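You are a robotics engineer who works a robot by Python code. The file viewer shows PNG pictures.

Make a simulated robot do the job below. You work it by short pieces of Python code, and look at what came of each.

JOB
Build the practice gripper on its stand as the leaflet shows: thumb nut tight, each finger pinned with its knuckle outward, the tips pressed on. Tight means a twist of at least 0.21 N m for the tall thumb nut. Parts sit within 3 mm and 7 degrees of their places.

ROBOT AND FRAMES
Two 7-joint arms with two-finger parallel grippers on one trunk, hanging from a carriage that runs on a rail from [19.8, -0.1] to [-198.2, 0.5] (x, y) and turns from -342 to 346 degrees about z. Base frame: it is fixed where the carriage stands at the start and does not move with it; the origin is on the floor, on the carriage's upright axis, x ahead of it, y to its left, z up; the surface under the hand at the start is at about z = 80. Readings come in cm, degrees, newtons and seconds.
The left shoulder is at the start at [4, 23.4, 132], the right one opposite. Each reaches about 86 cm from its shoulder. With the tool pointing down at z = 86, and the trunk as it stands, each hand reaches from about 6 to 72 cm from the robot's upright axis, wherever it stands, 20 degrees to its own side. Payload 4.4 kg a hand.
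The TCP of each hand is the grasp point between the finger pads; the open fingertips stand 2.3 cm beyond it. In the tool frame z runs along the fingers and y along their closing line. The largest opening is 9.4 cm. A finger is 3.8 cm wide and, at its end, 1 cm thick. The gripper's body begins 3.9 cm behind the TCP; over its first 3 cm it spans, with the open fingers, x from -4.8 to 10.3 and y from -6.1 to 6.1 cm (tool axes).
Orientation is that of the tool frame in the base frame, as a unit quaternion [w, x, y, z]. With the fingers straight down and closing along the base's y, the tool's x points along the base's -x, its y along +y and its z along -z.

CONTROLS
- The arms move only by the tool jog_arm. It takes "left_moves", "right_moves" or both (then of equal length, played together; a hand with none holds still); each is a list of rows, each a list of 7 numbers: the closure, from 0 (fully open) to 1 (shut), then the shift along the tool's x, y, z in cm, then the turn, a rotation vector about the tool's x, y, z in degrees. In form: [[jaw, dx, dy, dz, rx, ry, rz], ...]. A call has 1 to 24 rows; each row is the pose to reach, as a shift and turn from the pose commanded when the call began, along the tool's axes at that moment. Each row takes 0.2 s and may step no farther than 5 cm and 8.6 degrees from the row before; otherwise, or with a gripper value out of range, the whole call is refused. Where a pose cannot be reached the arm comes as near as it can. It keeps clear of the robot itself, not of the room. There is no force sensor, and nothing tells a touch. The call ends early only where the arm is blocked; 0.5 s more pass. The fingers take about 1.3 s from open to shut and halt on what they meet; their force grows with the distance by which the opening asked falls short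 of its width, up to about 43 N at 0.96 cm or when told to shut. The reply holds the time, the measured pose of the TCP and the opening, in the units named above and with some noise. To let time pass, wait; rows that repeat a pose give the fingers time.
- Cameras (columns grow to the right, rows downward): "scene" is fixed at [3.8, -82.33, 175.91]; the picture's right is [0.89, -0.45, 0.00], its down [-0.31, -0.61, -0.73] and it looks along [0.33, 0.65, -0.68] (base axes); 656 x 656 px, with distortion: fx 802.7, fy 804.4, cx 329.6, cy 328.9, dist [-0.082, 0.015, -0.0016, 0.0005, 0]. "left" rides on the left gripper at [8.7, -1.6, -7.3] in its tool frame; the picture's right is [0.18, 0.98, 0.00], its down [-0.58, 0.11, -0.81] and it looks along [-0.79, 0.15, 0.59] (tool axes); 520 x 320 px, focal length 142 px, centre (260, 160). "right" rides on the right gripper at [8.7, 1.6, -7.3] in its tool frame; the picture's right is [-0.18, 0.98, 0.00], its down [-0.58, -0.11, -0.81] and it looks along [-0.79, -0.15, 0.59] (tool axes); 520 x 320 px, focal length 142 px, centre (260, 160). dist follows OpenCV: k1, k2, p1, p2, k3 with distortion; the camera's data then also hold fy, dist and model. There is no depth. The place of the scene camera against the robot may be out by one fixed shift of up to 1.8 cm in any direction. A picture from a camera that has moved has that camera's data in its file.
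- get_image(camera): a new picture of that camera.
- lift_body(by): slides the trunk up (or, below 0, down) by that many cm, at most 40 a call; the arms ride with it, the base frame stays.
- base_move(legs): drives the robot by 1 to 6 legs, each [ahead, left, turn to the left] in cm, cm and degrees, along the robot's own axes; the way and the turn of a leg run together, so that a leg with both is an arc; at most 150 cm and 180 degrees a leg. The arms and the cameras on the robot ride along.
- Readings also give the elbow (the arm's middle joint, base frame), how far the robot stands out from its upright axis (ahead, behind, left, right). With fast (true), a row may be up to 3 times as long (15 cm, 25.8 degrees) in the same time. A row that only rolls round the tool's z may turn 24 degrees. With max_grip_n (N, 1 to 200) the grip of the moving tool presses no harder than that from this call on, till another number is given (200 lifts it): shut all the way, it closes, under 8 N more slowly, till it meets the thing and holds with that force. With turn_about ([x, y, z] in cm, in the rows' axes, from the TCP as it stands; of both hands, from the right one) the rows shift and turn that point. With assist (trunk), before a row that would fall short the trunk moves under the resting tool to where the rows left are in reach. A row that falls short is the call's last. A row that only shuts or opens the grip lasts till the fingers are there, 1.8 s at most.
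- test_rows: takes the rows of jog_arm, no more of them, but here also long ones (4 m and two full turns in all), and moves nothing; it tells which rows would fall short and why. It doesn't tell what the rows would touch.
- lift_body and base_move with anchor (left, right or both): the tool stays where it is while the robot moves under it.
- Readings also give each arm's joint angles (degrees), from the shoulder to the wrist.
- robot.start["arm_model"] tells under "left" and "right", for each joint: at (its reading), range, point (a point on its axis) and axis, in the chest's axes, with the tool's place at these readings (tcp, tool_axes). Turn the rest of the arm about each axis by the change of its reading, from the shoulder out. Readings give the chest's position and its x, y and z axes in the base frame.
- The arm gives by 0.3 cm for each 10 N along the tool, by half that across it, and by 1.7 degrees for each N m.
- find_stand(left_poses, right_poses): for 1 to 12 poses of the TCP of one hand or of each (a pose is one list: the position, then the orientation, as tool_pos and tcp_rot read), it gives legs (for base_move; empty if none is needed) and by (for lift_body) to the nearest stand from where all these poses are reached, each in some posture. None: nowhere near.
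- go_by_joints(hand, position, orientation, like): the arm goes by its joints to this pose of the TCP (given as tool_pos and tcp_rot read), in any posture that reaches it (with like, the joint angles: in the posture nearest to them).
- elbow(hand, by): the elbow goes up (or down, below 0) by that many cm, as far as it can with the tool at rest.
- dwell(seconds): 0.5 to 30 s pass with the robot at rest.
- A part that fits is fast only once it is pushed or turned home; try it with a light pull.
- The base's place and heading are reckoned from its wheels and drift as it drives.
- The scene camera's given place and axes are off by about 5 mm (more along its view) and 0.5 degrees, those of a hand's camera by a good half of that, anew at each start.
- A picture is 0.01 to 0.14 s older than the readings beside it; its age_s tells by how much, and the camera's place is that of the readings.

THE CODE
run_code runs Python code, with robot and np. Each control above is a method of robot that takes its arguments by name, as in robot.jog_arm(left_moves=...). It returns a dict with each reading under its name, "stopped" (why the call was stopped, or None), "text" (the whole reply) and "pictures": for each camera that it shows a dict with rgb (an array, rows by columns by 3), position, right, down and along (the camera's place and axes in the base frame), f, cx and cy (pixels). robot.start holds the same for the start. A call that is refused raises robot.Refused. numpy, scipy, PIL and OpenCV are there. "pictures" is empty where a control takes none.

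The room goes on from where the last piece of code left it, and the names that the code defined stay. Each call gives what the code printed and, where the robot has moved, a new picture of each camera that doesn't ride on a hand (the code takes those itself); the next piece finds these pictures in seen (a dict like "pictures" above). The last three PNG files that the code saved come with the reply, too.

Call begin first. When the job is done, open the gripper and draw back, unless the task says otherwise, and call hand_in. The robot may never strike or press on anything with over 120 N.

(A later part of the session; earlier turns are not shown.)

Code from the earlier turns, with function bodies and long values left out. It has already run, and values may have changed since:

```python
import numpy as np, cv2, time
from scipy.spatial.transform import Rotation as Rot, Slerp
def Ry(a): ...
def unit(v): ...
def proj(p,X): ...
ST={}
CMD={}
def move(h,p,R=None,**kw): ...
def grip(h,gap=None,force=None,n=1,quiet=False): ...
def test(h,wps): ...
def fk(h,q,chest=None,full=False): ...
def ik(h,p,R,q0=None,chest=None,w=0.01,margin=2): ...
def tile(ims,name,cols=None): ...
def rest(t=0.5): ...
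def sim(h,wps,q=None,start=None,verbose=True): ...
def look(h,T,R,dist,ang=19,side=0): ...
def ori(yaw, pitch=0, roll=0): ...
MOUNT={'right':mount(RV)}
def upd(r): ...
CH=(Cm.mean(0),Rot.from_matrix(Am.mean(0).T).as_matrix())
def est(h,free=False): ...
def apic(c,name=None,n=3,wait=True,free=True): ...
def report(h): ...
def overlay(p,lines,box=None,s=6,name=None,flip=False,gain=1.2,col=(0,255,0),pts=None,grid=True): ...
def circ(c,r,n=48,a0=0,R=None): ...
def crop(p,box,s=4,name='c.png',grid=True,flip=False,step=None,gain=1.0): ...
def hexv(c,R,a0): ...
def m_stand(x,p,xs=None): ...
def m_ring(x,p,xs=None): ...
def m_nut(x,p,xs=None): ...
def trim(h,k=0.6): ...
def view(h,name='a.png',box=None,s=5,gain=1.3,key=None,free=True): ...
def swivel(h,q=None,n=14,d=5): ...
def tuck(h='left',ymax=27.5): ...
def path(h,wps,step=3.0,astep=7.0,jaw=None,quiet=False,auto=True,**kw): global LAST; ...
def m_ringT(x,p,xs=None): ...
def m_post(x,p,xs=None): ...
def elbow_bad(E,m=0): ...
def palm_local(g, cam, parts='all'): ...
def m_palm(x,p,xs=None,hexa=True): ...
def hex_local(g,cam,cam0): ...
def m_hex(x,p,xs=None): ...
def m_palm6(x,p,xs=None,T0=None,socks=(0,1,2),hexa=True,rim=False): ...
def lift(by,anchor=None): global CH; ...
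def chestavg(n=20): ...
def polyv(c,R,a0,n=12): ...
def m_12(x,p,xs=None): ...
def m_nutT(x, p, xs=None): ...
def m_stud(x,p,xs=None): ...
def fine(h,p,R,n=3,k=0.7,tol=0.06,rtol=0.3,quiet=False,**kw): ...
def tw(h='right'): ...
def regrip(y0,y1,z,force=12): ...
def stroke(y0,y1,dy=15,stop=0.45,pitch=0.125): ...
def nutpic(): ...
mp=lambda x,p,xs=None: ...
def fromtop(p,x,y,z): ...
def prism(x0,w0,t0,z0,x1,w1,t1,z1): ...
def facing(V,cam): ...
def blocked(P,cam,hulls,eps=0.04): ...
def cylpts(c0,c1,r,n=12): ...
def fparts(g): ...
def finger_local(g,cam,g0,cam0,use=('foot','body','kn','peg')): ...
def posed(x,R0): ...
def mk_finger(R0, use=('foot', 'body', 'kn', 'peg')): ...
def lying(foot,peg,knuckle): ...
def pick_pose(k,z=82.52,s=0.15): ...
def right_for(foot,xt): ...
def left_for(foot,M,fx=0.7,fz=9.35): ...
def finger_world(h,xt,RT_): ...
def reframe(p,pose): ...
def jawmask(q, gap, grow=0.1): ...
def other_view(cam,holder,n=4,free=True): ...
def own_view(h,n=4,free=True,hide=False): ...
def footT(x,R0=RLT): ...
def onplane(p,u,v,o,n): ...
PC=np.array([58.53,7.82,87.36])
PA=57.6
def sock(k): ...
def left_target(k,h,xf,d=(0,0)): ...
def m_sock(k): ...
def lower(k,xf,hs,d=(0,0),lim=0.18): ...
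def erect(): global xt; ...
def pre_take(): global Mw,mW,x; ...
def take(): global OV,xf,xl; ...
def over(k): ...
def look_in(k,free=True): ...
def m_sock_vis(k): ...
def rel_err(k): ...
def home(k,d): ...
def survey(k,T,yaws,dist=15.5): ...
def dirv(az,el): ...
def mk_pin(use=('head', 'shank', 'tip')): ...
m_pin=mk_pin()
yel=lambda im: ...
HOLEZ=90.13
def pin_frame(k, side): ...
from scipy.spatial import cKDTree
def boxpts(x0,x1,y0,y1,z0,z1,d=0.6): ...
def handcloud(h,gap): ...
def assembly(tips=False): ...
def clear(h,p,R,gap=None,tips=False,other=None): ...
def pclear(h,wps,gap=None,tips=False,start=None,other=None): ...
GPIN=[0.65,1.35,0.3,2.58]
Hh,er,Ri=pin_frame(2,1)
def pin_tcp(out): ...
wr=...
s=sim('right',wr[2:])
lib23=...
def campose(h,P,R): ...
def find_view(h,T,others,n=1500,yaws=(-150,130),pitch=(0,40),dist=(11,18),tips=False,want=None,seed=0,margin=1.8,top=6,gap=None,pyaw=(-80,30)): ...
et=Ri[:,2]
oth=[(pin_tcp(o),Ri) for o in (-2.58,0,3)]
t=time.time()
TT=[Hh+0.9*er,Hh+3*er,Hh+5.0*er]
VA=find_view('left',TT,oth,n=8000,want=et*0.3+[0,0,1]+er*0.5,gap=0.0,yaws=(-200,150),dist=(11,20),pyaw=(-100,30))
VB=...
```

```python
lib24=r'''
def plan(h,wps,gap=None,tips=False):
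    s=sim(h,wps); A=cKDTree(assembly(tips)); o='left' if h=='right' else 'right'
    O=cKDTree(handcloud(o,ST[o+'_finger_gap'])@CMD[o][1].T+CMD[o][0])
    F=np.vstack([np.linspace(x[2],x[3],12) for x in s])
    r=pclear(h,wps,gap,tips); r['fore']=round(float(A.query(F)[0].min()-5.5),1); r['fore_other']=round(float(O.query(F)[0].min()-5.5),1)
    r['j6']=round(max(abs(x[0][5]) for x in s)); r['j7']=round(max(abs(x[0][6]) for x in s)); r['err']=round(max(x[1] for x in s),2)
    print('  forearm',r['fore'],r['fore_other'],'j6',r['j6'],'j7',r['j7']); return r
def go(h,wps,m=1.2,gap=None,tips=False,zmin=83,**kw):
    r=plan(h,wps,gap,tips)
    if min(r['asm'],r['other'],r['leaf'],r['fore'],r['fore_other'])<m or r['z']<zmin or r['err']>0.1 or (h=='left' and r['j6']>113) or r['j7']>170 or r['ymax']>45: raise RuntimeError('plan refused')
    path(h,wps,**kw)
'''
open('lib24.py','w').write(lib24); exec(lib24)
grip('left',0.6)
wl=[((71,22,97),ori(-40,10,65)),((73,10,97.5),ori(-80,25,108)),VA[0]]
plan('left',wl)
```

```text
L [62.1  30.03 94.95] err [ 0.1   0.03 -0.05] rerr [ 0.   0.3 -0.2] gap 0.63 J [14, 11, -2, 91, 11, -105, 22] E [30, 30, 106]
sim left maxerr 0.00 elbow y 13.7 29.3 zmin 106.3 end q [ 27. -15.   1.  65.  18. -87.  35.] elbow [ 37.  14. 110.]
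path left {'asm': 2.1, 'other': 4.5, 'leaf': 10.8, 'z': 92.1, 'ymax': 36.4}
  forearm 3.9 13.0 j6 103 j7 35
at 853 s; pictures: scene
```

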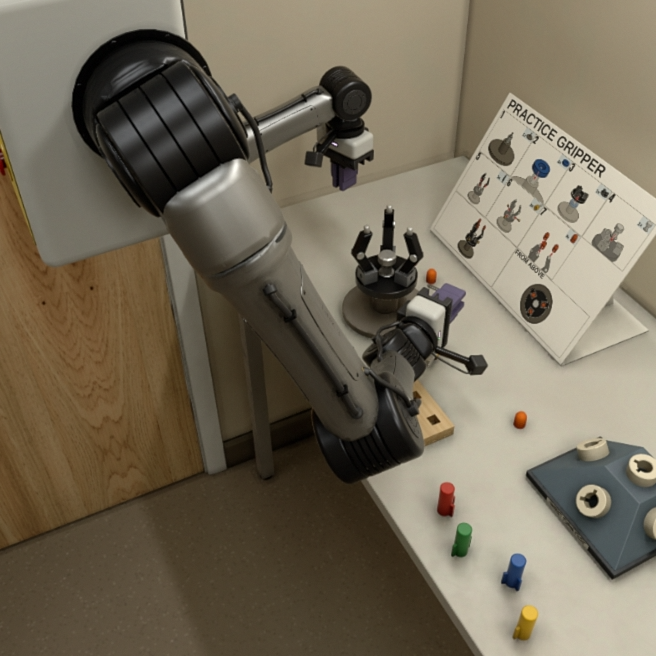

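```python
go('left',wl,step=2.5,astep=6)
fine('left',*VA[0])
qa=other_view('left','right',n=5); p=qa['world']
def holecirc(k): 
    S,M=sock(k); return circ(np.array([PC[0],PC[1],HOLEZ])+4.83*M[:,0],0.36,24,R=M@Ry(90))
xp=np.r_[-2.4,0,1.75,180,0]
P,R=est('right',True)
uv=proj(p,Hh+3*er)[0]
overlay(p,m_sock(2)([0,0,0,0],p)[:4]+[holecirc(2)]+[l@R.T+P for l in m_pin(xp,qa)],(uv[0]-70,max(0,uv[1]-60),uv[0]+70,uv[1]+60),8,'a.png',flip=True,gain=1.4)
```

```text
sim left maxerr 0.00 elbow y 13.7 29.3 zmin 106.3 end q [ 27. -15.   1.  65.  18. -87.  35.] elbow [ 37.  14. 110.]
path left {'asm': 2.1, 'other': 4.5, 'leaf': 10.8, 'z': 92.1, 'ymax': 36.4}
  forearm 3.9 13.0 j6 103 j7 35
L [70.33  0.9  94.91] err [-0.07 -0.07 -0.2 ] rerr [ 0.1  0.1 -0. ] gap 0.63 J [28, -14, -2, 64, 21, -86, 36] E [37, 15, 110]
L [70.33  0.93 95.06] err [-0.07 -0.05 -0.05] rerr [-0.5 -0.2  0. ] gap 0.63 J [27, -13, -4, 64, 22, -86, 37] E [38, 15, 110]
at 859 s; pictures: scene, a.png
```

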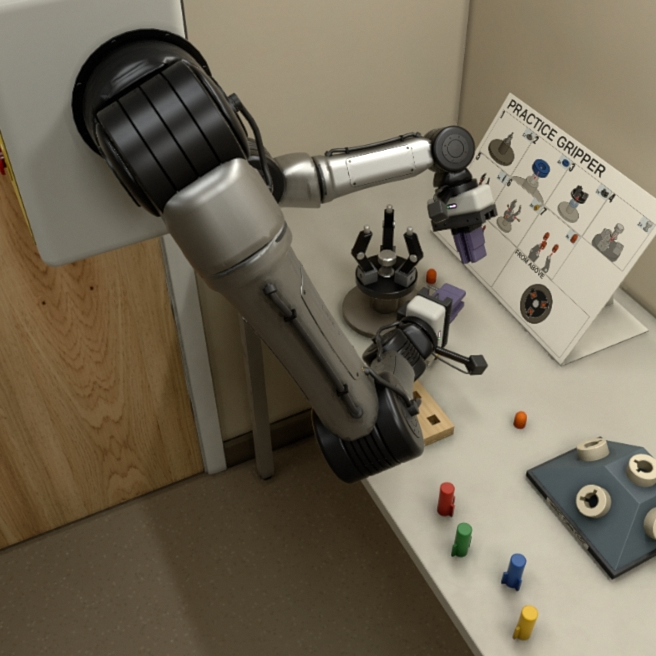

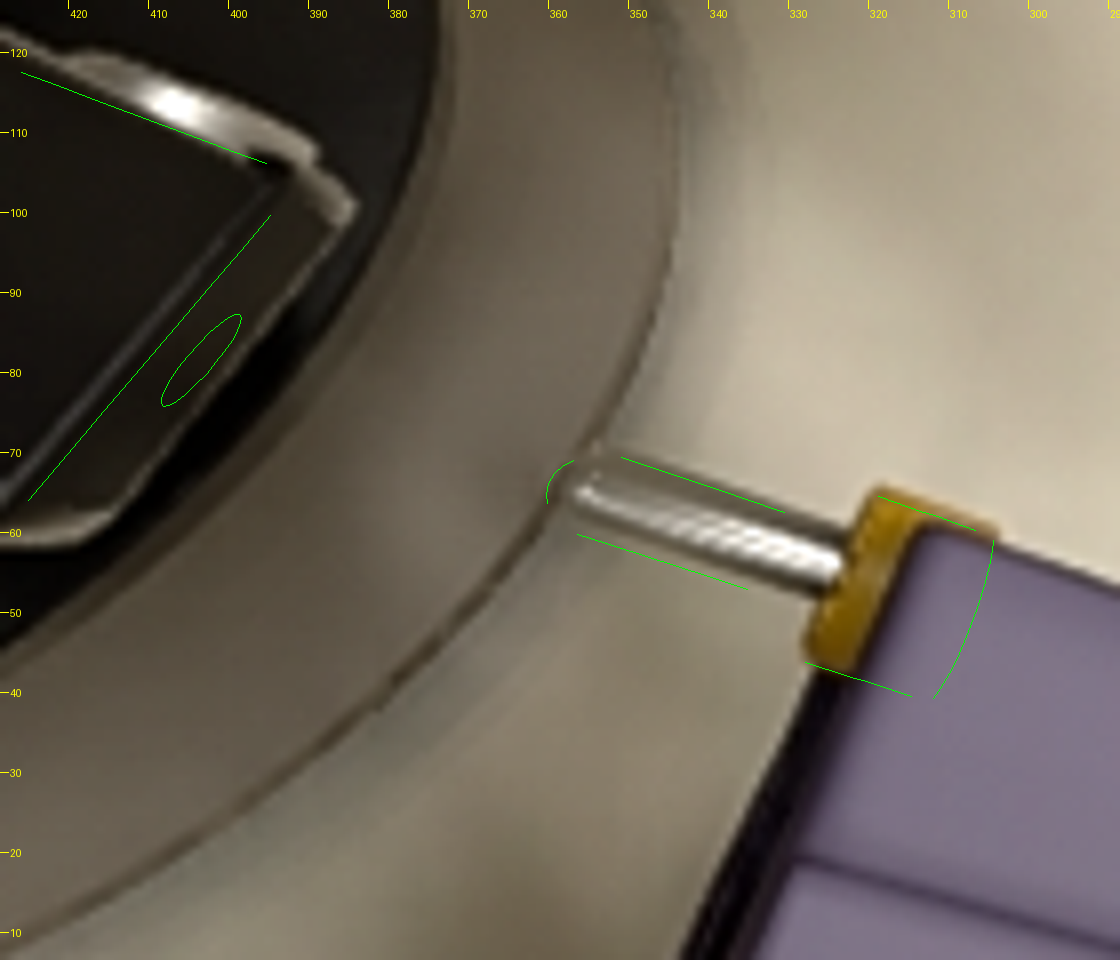

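```python
wl=[((72,0,99),ori(-90,30,110)),((72,-2,99),ori(-100,28,50)),((71,-2.5,97),ori(-109,28,4)),VB[2]]
go('left',wl,step=2.5,astep=6)
fine('left',*VB[2])
qb=other_view('left','right',n=5); p=qb['world']
P,R=est('right',True); xp=np.r_[-2.4,0,1.78,180,0]
uv=proj(p,Hh+3*er)[0]
overlay(p,m_sock(2)([0,0,0,0],p)[:4]+[holecirc(2)]+[l@R.T+P for l in m_pin(xp,qb)],(uv[0]-70,max(0,uv[1]-55),uv[0]+70,uv[1]+55),8,'a.png',flip=True,gain=1.4)
```

```text
sim left maxerr 0.02 elbow y 14.9 19.0 zmin 110.9 end q [ 39.  -5. -33.  51.  45. -83. -80.] elbow [ 43.  19. 114.]
path left {'asm': 2.3, 'other': 2.8, 'leaf': 9.2, 'z': 91.9, 'ymax': 16.4}
  forearm 5.5 13.4 j6 91 j7 80
L [69.8  -2.87 95.1 ] err [-0.13 -0.07  0.22] rerr [-0.2  0.1 -0.2] gap 0.63 J [39, -4, -33, 52, 45, -84, -79] E [43, 19, 114]
L [69.81 -2.8  94.78] err [-0.13 -0.   -0.09] rerr [ 0.1 -0.5 -0.1] gap 0.63 J [39, -4, -33, 52, 45, -83, -80] E [44, 19, 114]
at 867 s; pictures: scene, a.png
```

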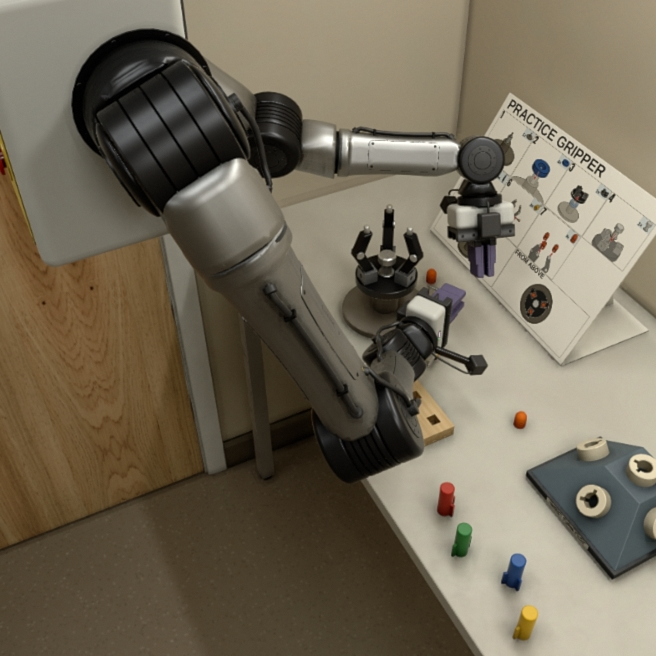

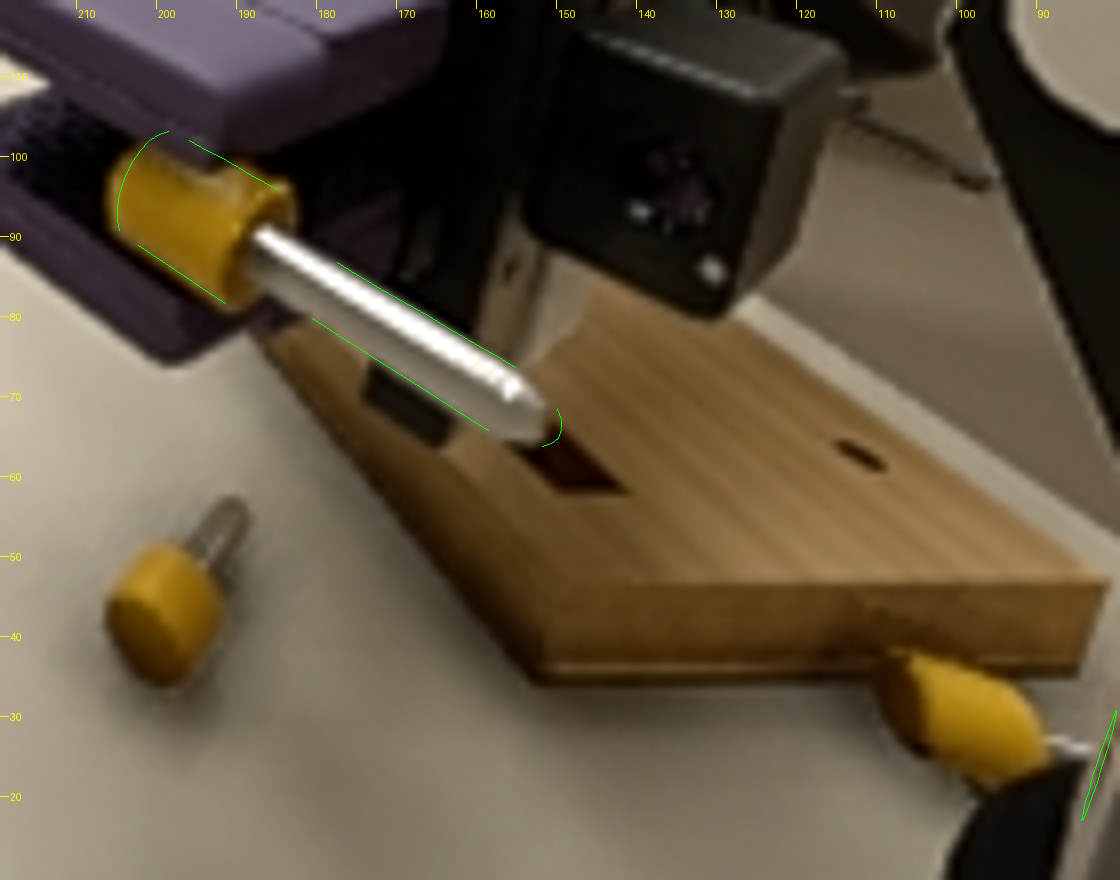

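```python
import inspect
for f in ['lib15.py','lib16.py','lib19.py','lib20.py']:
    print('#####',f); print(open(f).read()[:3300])
report('left');report('right'); print(CH,GPIN,PC,PA,HOLEZ)
```

```text
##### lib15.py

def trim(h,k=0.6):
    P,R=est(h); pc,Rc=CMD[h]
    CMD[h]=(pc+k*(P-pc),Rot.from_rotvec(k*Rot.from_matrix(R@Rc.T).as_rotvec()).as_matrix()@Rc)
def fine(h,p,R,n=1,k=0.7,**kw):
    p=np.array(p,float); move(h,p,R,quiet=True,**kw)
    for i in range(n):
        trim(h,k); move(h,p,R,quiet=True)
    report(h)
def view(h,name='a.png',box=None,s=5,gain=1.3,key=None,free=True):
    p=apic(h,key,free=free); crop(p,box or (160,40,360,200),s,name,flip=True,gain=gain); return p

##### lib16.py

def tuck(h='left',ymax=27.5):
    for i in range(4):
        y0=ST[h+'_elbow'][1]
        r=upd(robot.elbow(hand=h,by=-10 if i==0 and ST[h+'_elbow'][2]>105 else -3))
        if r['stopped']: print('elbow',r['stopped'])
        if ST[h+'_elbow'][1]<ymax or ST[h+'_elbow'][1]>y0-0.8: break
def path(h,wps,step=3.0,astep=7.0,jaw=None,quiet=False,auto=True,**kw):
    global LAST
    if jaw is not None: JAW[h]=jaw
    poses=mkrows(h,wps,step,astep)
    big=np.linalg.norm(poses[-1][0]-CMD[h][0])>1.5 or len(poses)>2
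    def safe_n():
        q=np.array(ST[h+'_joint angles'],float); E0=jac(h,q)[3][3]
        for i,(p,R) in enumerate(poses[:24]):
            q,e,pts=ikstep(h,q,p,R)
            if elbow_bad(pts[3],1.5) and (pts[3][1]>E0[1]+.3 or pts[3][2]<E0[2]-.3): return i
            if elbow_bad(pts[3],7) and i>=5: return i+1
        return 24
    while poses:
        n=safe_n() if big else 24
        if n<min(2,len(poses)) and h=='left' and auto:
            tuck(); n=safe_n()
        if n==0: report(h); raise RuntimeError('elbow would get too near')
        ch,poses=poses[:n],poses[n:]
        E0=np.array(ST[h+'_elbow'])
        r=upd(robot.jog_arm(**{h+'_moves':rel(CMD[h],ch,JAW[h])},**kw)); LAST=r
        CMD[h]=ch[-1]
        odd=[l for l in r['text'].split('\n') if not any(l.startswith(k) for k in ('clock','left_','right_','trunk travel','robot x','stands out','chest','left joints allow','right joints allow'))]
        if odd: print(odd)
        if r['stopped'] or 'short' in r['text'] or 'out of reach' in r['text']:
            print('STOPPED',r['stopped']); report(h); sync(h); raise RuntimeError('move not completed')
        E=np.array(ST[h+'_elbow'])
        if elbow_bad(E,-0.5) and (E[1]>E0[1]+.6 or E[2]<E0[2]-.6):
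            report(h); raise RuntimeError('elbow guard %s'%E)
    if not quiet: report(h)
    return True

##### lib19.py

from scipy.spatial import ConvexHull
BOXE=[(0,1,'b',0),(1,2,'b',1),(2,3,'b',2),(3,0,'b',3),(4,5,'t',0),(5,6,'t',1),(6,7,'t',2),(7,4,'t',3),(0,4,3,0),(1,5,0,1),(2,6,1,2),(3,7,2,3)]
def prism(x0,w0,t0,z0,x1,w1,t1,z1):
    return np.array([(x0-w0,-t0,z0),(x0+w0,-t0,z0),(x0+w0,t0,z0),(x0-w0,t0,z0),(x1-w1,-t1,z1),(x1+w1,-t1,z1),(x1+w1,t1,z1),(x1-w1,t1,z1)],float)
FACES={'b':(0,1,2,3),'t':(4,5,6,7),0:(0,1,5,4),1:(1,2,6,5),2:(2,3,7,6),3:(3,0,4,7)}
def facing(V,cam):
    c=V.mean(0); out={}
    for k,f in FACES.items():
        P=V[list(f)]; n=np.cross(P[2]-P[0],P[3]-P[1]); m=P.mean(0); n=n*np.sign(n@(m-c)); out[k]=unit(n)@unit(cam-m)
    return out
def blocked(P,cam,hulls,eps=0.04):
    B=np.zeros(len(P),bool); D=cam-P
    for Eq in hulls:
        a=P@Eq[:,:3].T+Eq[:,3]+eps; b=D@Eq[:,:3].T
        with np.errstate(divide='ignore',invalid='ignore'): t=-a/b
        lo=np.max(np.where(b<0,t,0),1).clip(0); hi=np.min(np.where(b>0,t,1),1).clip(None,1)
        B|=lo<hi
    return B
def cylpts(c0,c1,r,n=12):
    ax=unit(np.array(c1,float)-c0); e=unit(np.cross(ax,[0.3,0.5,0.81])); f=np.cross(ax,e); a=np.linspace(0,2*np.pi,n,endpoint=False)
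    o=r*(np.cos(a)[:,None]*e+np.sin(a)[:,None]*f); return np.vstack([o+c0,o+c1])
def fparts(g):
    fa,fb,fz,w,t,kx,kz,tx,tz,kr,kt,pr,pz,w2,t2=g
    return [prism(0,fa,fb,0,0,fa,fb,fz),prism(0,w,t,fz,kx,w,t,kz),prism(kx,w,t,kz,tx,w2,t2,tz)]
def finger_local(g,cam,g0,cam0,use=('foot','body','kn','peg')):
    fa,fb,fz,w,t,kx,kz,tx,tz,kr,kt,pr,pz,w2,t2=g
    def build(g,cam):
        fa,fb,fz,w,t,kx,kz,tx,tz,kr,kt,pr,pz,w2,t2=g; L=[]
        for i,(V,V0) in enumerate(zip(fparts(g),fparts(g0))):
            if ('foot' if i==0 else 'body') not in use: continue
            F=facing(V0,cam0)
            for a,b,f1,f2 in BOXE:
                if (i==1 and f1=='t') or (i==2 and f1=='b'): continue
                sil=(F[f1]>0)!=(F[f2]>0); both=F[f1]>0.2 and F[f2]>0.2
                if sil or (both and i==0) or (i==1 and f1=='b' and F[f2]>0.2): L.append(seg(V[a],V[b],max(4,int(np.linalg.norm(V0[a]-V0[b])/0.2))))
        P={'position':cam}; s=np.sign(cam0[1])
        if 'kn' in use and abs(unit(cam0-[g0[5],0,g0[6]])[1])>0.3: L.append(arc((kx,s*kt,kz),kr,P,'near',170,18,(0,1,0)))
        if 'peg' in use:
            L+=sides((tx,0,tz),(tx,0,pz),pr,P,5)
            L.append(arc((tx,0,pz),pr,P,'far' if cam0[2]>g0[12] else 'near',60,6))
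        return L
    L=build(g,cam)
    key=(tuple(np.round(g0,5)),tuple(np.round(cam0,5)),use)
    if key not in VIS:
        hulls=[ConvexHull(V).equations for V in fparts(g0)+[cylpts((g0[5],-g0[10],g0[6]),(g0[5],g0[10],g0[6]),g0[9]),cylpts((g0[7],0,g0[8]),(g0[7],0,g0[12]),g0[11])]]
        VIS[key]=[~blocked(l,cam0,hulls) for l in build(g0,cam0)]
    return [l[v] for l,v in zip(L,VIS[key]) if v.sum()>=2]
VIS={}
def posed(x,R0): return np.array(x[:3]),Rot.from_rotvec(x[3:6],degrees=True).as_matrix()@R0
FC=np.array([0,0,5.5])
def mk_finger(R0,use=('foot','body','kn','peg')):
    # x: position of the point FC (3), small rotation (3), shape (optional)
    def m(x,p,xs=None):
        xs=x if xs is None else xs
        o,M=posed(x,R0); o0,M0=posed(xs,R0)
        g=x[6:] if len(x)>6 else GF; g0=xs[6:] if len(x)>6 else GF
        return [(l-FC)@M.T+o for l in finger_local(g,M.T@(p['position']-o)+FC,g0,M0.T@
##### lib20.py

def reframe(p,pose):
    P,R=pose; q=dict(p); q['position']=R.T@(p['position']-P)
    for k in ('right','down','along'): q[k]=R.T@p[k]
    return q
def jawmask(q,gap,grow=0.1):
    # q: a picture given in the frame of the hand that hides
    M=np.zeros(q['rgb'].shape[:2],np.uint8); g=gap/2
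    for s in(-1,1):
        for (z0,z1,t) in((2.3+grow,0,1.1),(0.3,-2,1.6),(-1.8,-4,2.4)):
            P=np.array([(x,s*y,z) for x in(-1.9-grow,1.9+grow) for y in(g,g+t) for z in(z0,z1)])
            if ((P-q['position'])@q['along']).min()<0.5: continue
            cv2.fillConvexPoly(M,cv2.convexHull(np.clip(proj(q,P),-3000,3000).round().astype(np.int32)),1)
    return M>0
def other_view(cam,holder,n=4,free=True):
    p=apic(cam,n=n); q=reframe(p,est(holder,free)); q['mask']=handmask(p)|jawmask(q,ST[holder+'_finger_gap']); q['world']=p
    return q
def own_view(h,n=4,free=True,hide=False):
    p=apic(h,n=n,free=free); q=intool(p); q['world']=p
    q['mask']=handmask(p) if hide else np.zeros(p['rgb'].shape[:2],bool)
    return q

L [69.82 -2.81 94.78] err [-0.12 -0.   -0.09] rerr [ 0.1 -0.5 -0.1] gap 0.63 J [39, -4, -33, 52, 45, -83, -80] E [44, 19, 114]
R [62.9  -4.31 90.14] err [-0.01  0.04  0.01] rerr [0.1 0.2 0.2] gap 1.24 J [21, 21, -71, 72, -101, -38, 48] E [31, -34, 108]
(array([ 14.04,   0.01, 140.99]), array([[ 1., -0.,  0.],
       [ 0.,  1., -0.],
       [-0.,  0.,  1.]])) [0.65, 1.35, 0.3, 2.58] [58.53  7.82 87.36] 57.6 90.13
at 867 s; pictures: none, as the robot has not moved
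```

```python
print(Hh,er,Ri.round(2),pin_tcp(3),CMD['right'][0],pin_tcp(-2.58))
print(holecirc(2)[:3] if not isinstance(holecirc(2),list) else [x[:2] for x in holecirc(2)])
pl=apic('left'); pr=apic('right')
def pinlines(h,jt=(-2.4,0,1.78),free=True):
    P,R=est(h,free); J=P+R@np.array(jt); a=-R[:,0]
    return J,a
J,a=pinlines('right'); print('J',J,'tip',J+2.58*a,'a',a)
hc=holecirc(2)
L=[hc] if not isinstance(hc,list) else hc
i1=overlay(pl,L+[np.array([J,J+2.58*a])],(20,0,220,120),5,gain=1.3)
i2=overlay(pr,L+[np.array([J,J+2.58*a])],(160,30,360,150),5,gain=1.3)
tile([i1,i2],'a.png',1)
```

```text
[60.77  3.54 90.13] [ 0.46 -0.89  0.  ] [[ 0.46  0.    0.89]
 [-0.89  0.    0.46]
 [ 0.   -1.    0.  ]] [62.91 -4.34 90.13] [62.91 -4.34 90.13] [60.33  0.6  90.13]
[[60.77  3.54 89.77]
 [60.85  3.58 89.78]
 [60.93  3.62 89.82]]
J [63.36 -1.36 90.14] tip [62.16  0.92 90.15] a [-0.47  0.88  0.  ]
at 868 s; pictures: scene, a.png
```

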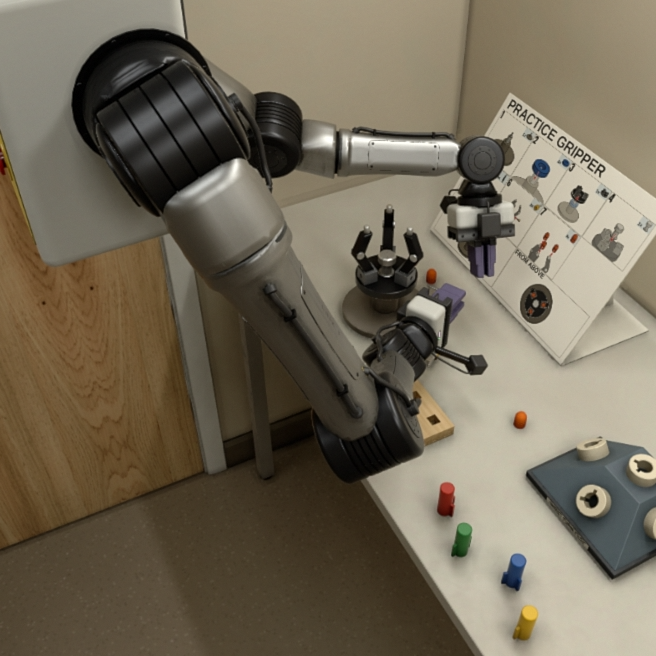

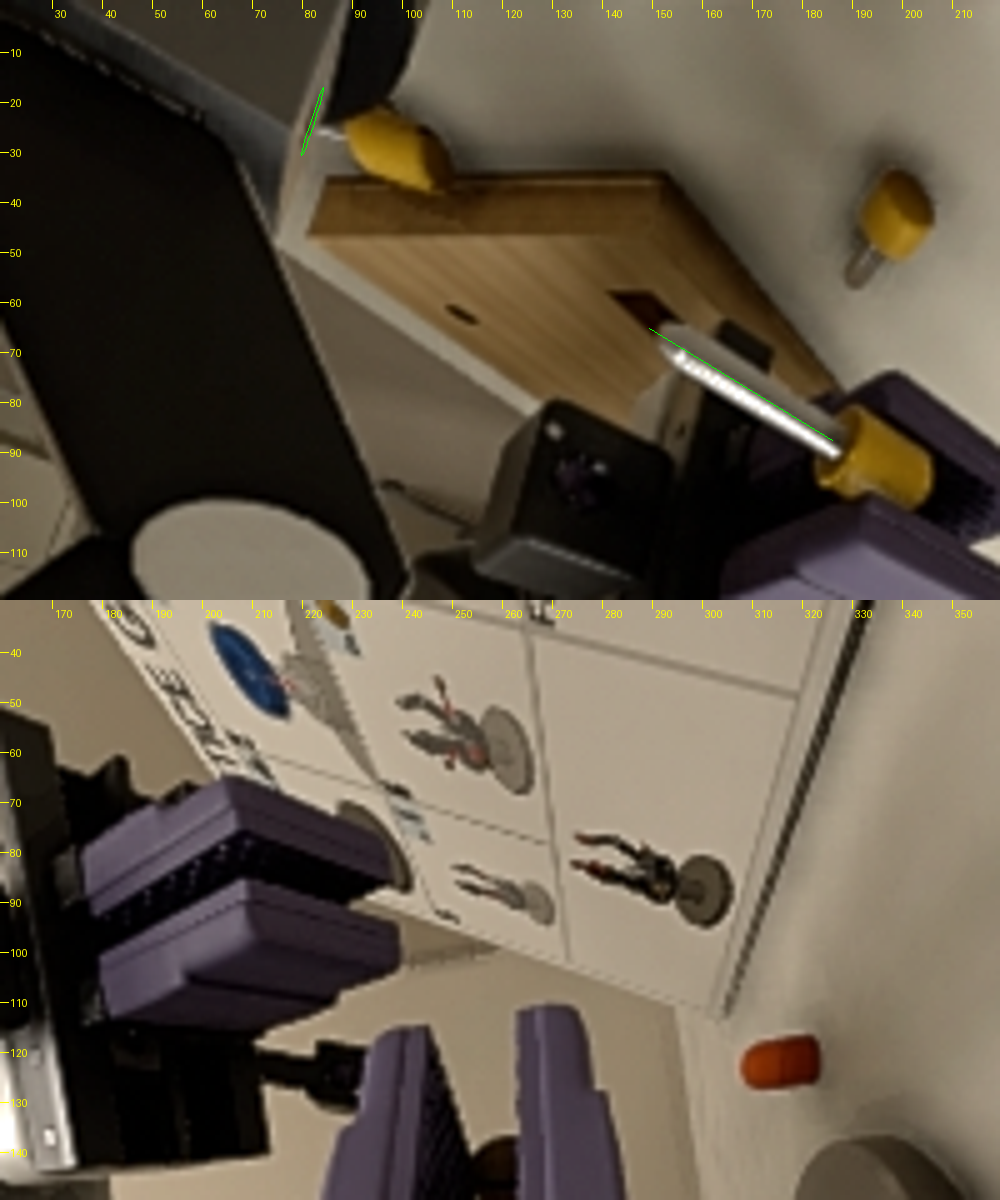

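```python
fine('right',pin_tcp(0.45),Ri,step=1.0)
pl=apic('left')
J,a=pinlines('right'); print('J',J,'tip',J+2.58*a,'a',a,'rel',(J+2.58*a-Hh)@np.array([er,et,[0,0,1]]).T)
i1=overlay(pl,[holecirc(2),np.array([J,J+2.58*a])],(50,0,180,80),8,gain=1.5)
i2=crop(pl,(50,0,180,80),8,None,gain=1.8)
tile([i1,i2],'a.png',1)
```

```text
R [61.69 -2.12 90.04] err [-0.04 -0.03 -0.09] rerr [0.  0.2 0.2] gap 1.24 J [19, 18, -71, 72, -100, -39, 45] E [31, -33, 107]
J [62.2   0.82 90.08] tip [61.    3.11 90.08] a [-0.46  0.89  0.  ] rel [ 0.49  0.01 -0.05]
at 871 s; pictures: scene, a.png
```

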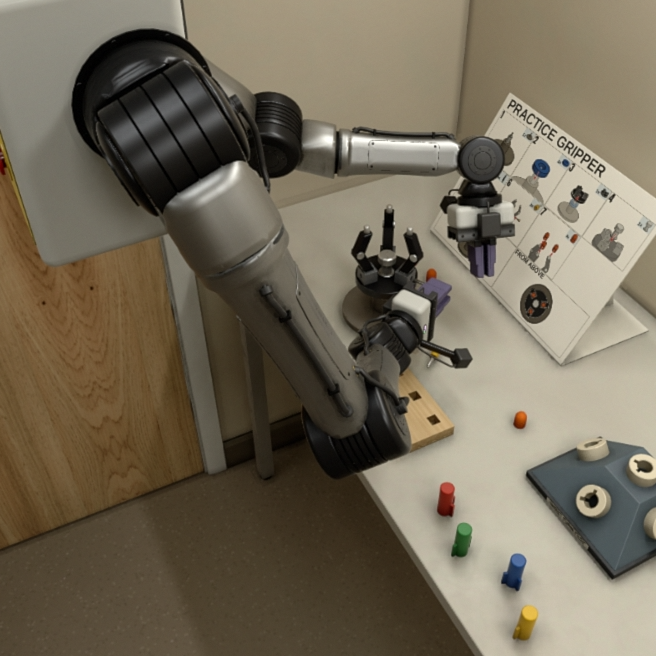

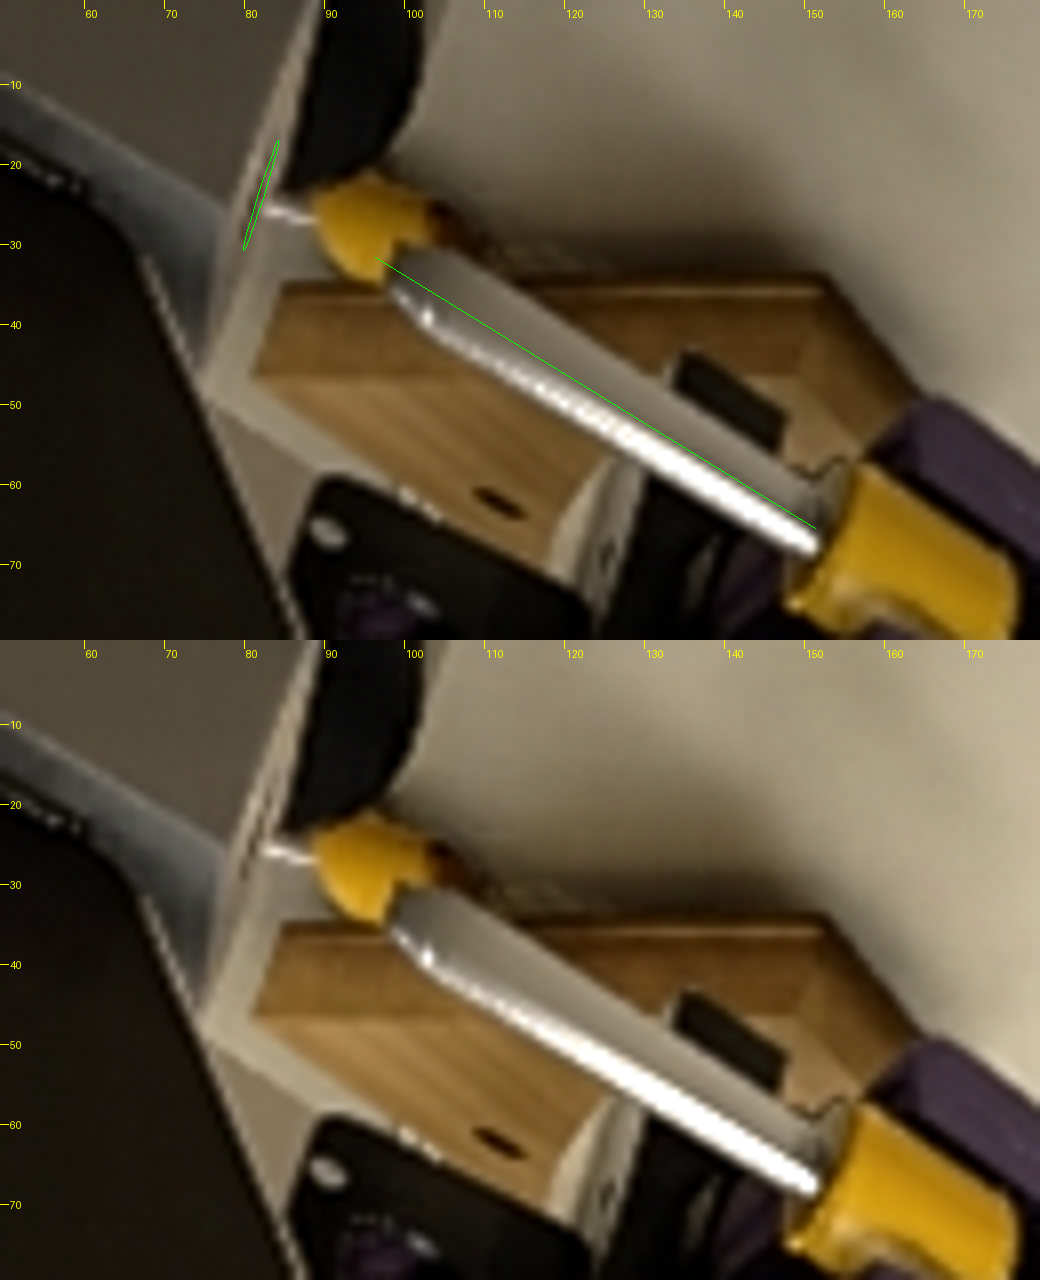

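```python
src='''
def estn(h,n=3):
    P=[];Q=[]
    for i in range(n):
        rest(); p,R=est(h); P.append(p); Q.append(R)
    return np.mean(P,0),Rot.from_matrix(Q).mean().as_matrix()
def push_pin(h,outs,tcp,d=(0,0),lim=0.2,n=2,jz=1.78):
    for o in outs:
        p=tcp(o)+d[0]*et+np.array([0,0,d[1]])
        move(h,p,Ri,quiet=True,step=0.5)
        P,R=estn(h,n); e=(P-p)@np.array([er,et,[0,0,1]]).T
        re=Rot.from_matrix(R@Ri.T).as_rotvec(degrees=True)@np.array([er,et,[0,0,1]]).T
        J=P+R@np.array([-2.4,0,jz])
        print('out %.2f'%o,'err r,t,z',e.round(2),'rerr',re.round(1),'head at',((J-Hh)@np.array([er,et,[0,0,1]]).T).round(2),'gap',ST[h+'_finger_gap'])
        if e[0]>lim: print('resistance'); return o
    return None
'''
open('lib25.py','w').write(src); exec(src)
push_pin('right',[0.15,-0.1,-0.35,-0.6],pin_tcp,lim=0.17)
pl2=apic('left')
i1=overlay(pl2,[holecirc(2)],(20,0,180,80),6,gain=1.8)
i2=crop(pl,(20,0,180,80),6,None,gain=1.8)
tile([i1,i2],'a.png',1)
```

```text
out 0.15 err r,t,z [ 0.04 -0.08 -0.08] rerr [-0.2  0.2  0.1] head at [ 2.76 -0.06 -0.08] gap 1.24
out -0.10 err r,t,z [ 0.01  0.01 -0.12] rerr [ 0.1 -0.2  0.1] head at [ 2.49  0.03 -0.13] gap 1.24
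out -0.35 err r,t,z [-0.04  0.11 -0.09] rerr [ 0.2 -0.1  0.1] head at [ 2.18  0.13 -0.09] gap 1.24
out -0.60 err r,t,z [-0.05  0.04 -0.03] rerr [ 0.2 -0.2  0.1] head at [ 1.93  0.07 -0.03] gap 1.24
at 877 s; pictures: scene, a.png
```

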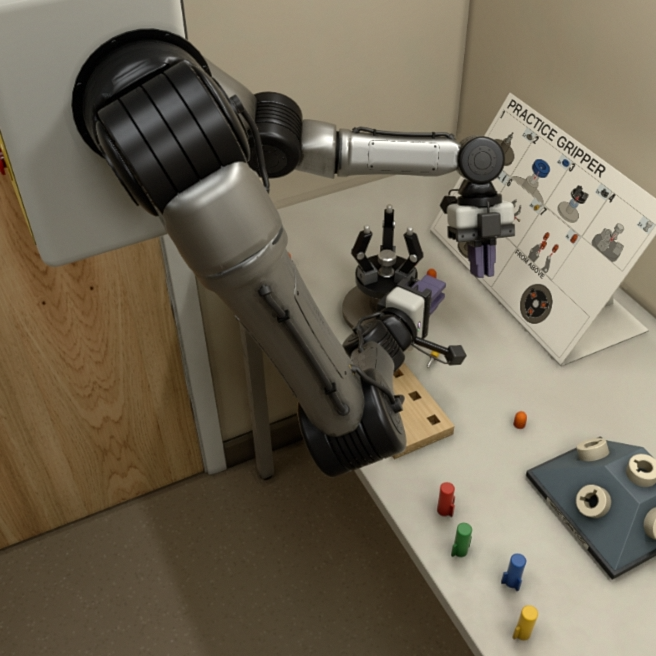

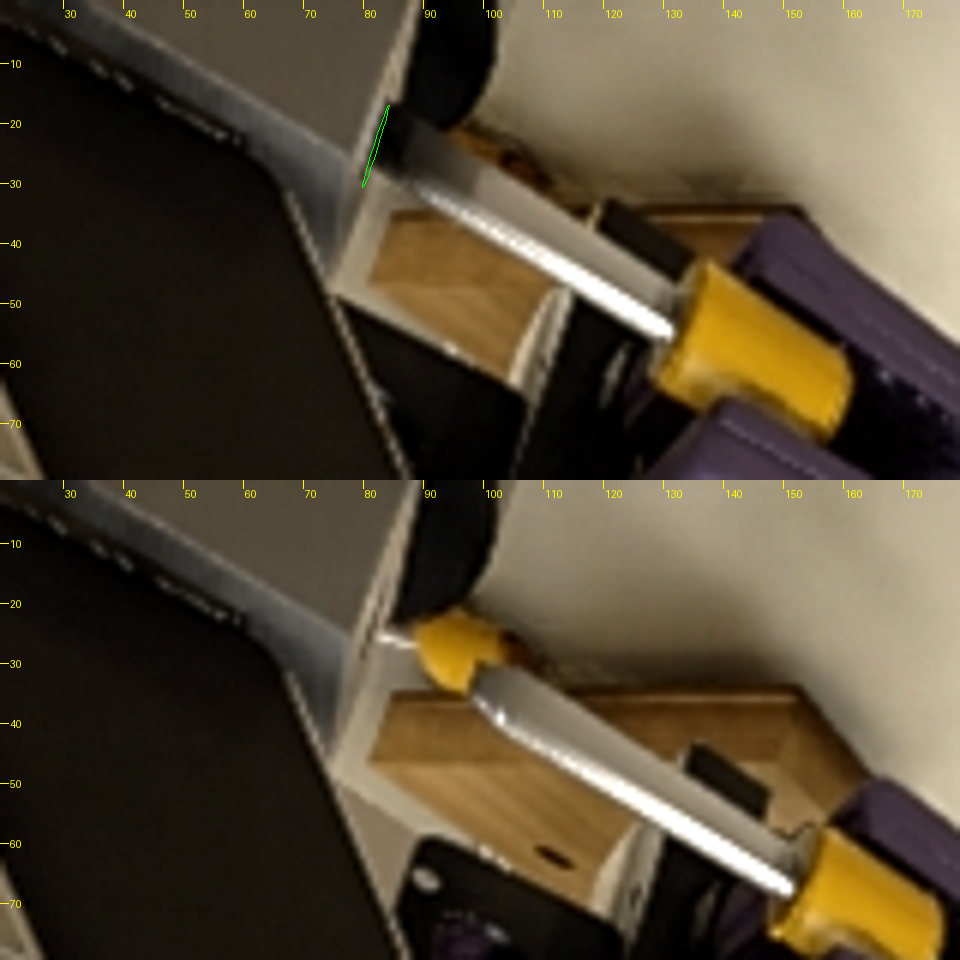

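```python
push_pin('right',[-0.9,-1.2,-1.5,-1.8,-2.05,-2.25],pin_tcp,lim=0.17)
pl3=apic('left')
i1=overlay(pl3,[holecirc(2)],(20,0,180,80),6,gain=1.8)
i2=crop(pl2,(20,0,180,80),6,None,gain=1.8)
tile([i1,i2],'a.png',1)
```

```text
out -0.90 err r,t,z [ 0.03  0.09 -0.1 ] rerr [ 0.3 -0.   0.1] head at [ 1.71  0.12 -0.09] gap 1.24
out -1.20 err r,t,z [ 0.07  0.12 -0.09] rerr [0.3 0.  0. ] head at [ 1.45  0.15 -0.07] gap 1.24
out -1.50 err r,t,z [ 0.03  0.13 -0.09] rerr [ 0.3 -0.1  0. ] head at [ 1.11  0.16 -0.09] gap 1.24
out -1.80 err r,t,z [ 0.04  0.06 -0.12] rerr [ 0.3 -0.1  0. ] head at [ 0.82  0.09 -0.11] gap 1.24
out -2.05 err r,t,z [ 0.09  0.03 -0.12] rerr [ 0.1 -0.2  0.1] head at [ 0.61  0.06 -0.13] gap 1.24
out -2.25 err r,t,z [ 0.02  0.01 -0.13] rerr [ 0.1 -0.1  0.1] head at [ 0.35  0.03 -0.13] gap 1.24
at 887 s; pictures: scene, a.png
```

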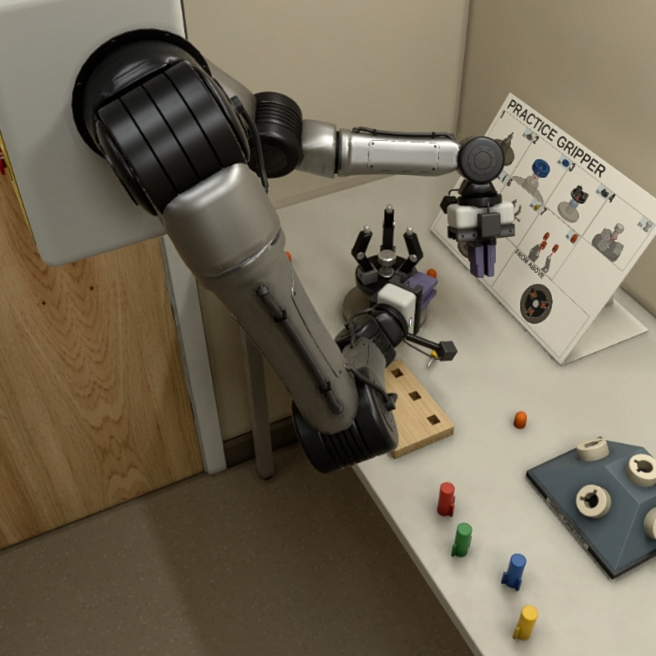

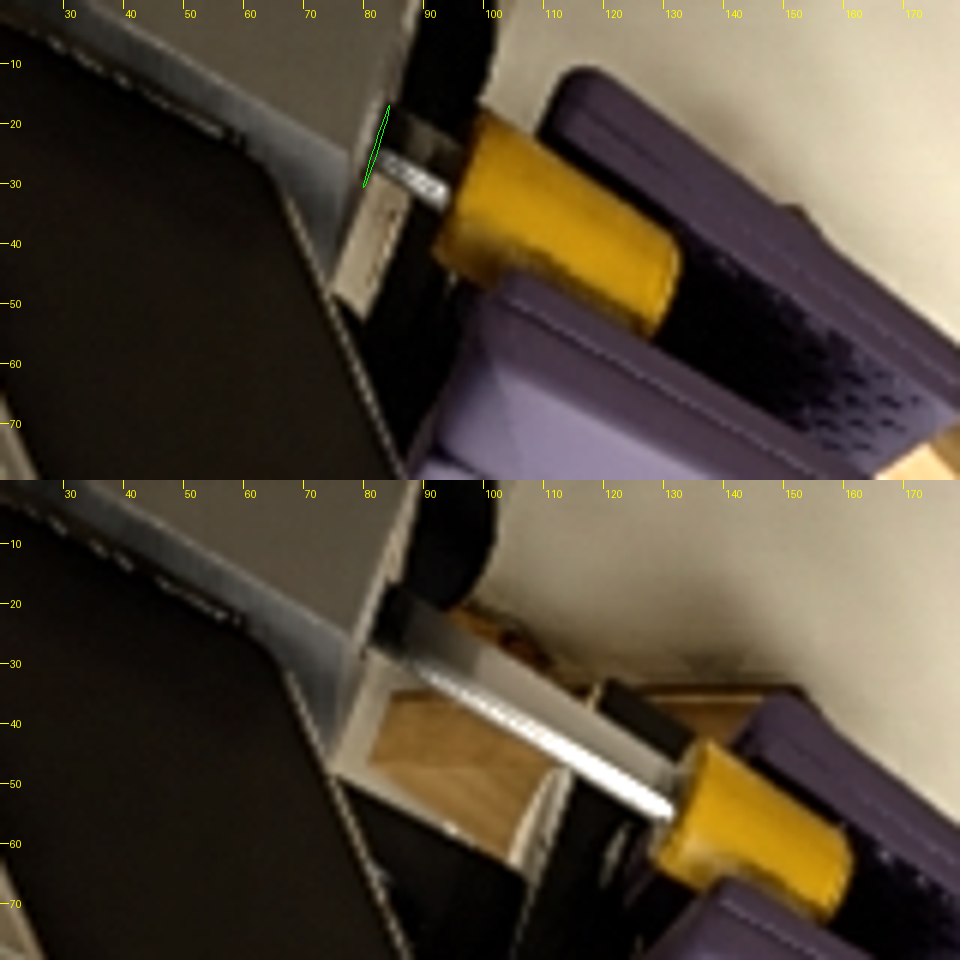

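```python
push_pin('right',[-2.42,-2.56,-2.68,-2.8],pin_tcp,lim=0.17,n=3)
pl4=apic('left',free=True)
i1=overlay(pl4,[holecirc(2)],(20,0,180,80),6,gain=1.8)
i2=crop(pl3,(20,0,180,80),6,None,gain=1.8)
tile([i1,i2],'a.png',1)
```

```text
out -2.42 err r,t,z [ 0.06  0.03 -0.05] rerr [ 0.1 -0.2  0. ] head at [ 0.22  0.06 -0.06] gap 1.24
out -2.56 err r,t,z [-0.    0.06 -0.04] rerr [ 0.2 -0.2  0.1] head at [ 0.01  0.09 -0.04] gap 1.24
out -2.68 err r,t,z [ 0.03  0.03 -0.09] rerr [ 0.1 -0.1  0. ] head at [-0.07  0.06 -0.1 ] gap 1.24
out -2.80 err r,t,z [ 0.14  0.08 -0.09] rerr [ 0.2 -0.1  0. ] head at [-0.08  0.11 -0.09] gap 1.24
at 896 s; pictures: scene, a.png
```

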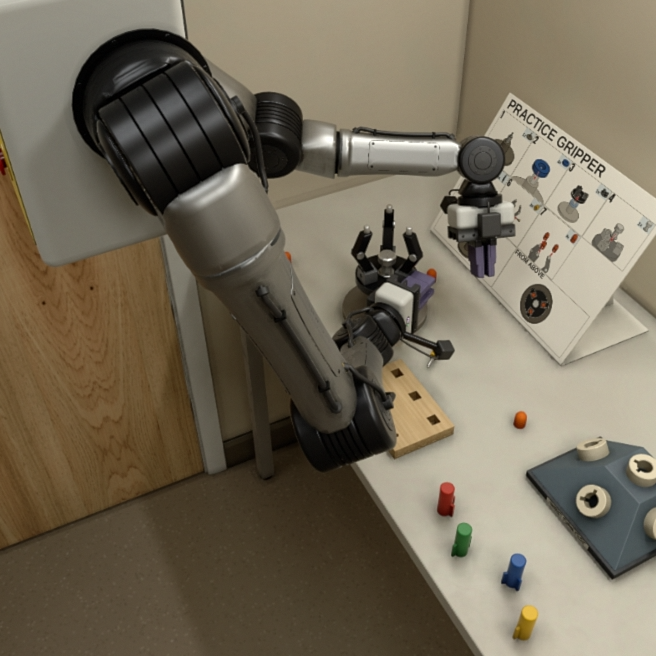

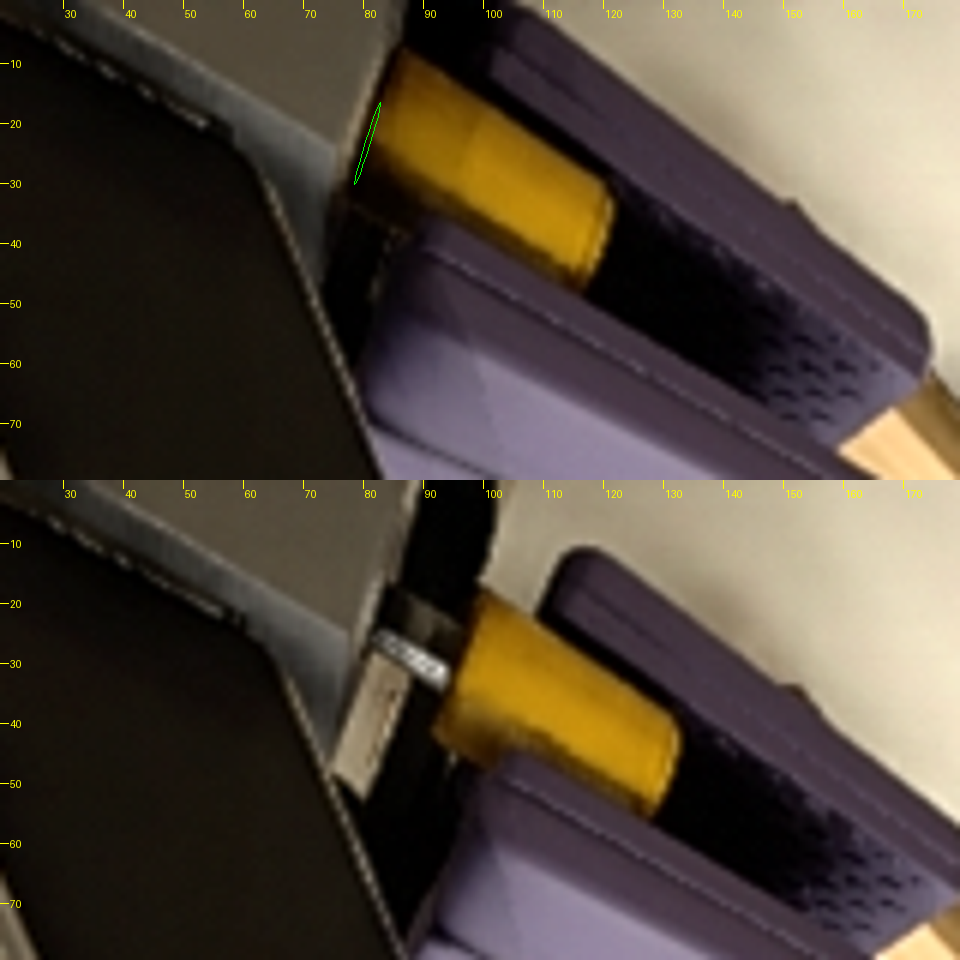

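```python
push_pin('right',[-2.9],pin_tcp,lim=0.4,n=3)
pl5=apic('left')
push_pin('right',[-2.66,-2.55,-2.45],pin_tcp,lim=0.4,n=3)
pl6=apic('left')
i1=overlay(pl5,[holecirc(2)],(20,0,180,80),6,gain=1.8)
i2=overlay(pl6,[holecirc(2)],(20,0,180,80),6,gain=1.8)
tile([i1,i2],'a.png',1)
```

```text
out -2.90 err r,t,z [ 0.17  0.05 -0.06] rerr [ 0.2 -0.3 -0.2] head at [-0.14  0.09 -0.06] gap 1.24
out -2.66 err r,t,z [-0.06  0.02 -0.1 ] rerr [ 0.2 -0.   0. ] head at [-0.14  0.05 -0.09] gap 1.24
out -2.55 err r,t,z [-0.13 -0.03 -0.12] rerr [ 0.1 -0.1  0.1] head at [-0.1  -0.01 -0.12] gap 1.24
out -2.45 err r,t,z [-0.06  0.03 -0.12] rerr [ 0.3 -0.   0.1] head at [ 0.06  0.06 -0.11] gap 1.24
at 904 s; pictures: scene, a.png
```

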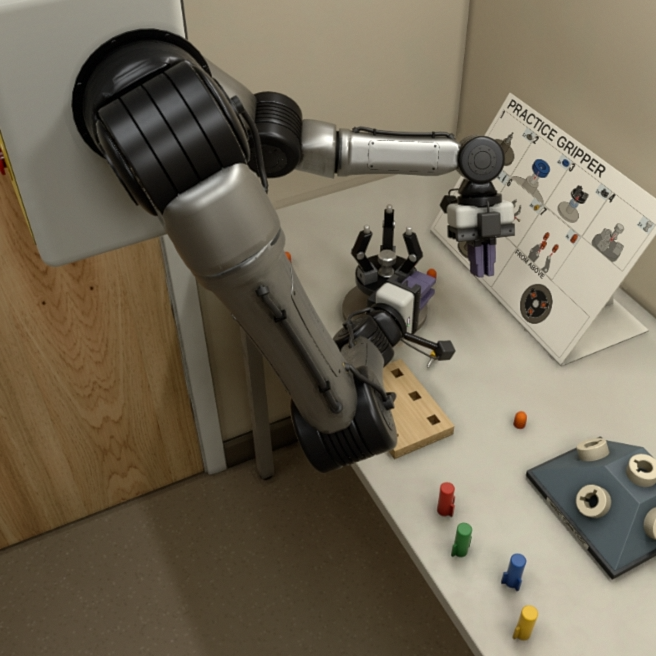

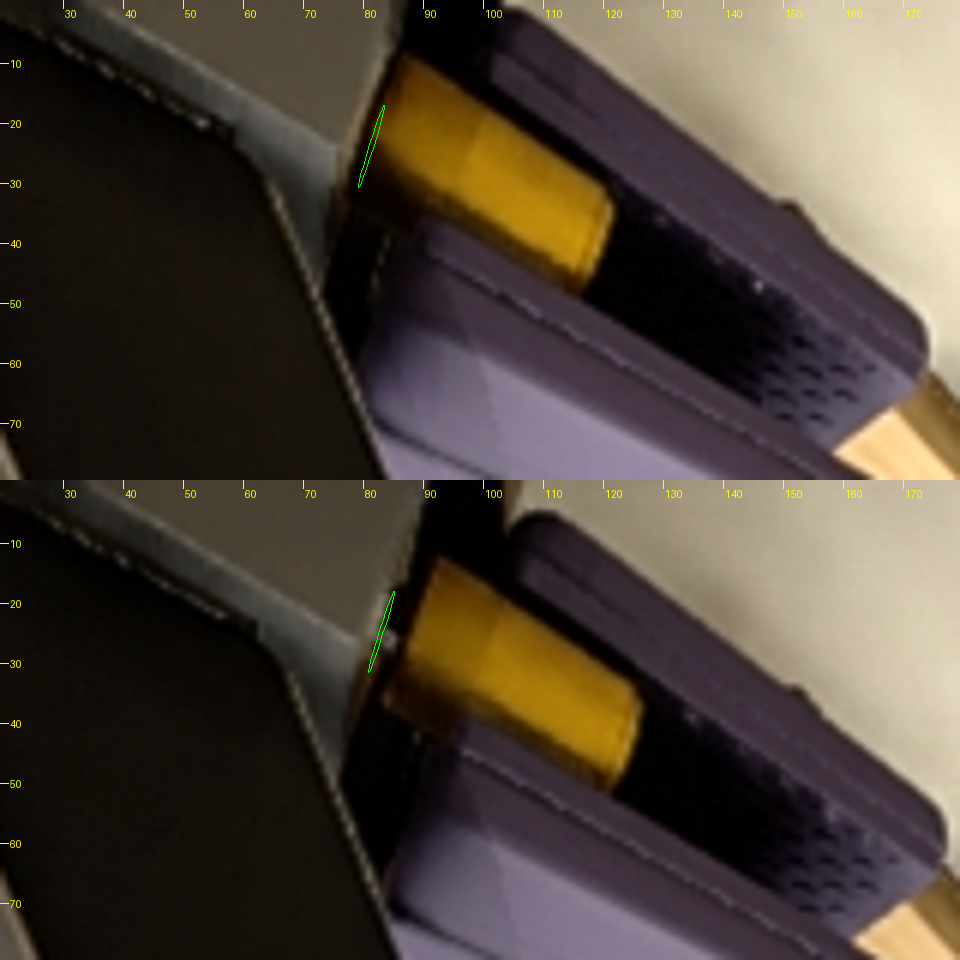

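```python
push_pin('right',[-2.65,-2.8,-2.92],pin_tcp,lim=0.4,n=2)
pl5=apic('left')
push_pin('right',[-2.72],pin_tcp,lim=0.4,n=1)
grip('right',2.2)
pl6=apic('left')
i1=overlay(pl5,[holecirc(2)],(20,0,180,80),6,gain=1.8)
i2=overlay(pl6,[holecirc(2)],(20,0,180,80),6,gain=1.8)
tile([i1,i2],'a.png',1)
```

```text
out -2.65 err r,t,z [-0.01  0.05 -0.14] rerr [ 0.1 -0.2  0.1] head at [-0.09  0.07 -0.14] gap 1.24
out -2.80 err r,t,z [ 0.12  0.01 -0.16] rerr [ 0.1 -0.2 -0.1] head at [-0.1   0.04 -0.17] gap 1.24
out -2.92 err r,t,z [ 0.19  0.03 -0.13] rerr [ 0.1 -0.3 -0.2] head at [-0.14  0.07 -0.14] gap 1.24
out -2.72 err r,t,z [ 0.01  0.01 -0.12] rerr [ 0.1 -0.3 -0.1] head at [-0.13  0.05 -0.12] gap 1.24
R [60.32  0.83 90.36] err [0.06 0.1  0.23] rerr [ 0.3 -0.5 -0.2] gap 2.03 J [18, 15, -70, 72, -100, -40, 41] E [31, -31, 106]
at 912 s; pictures: scene, a.png
```

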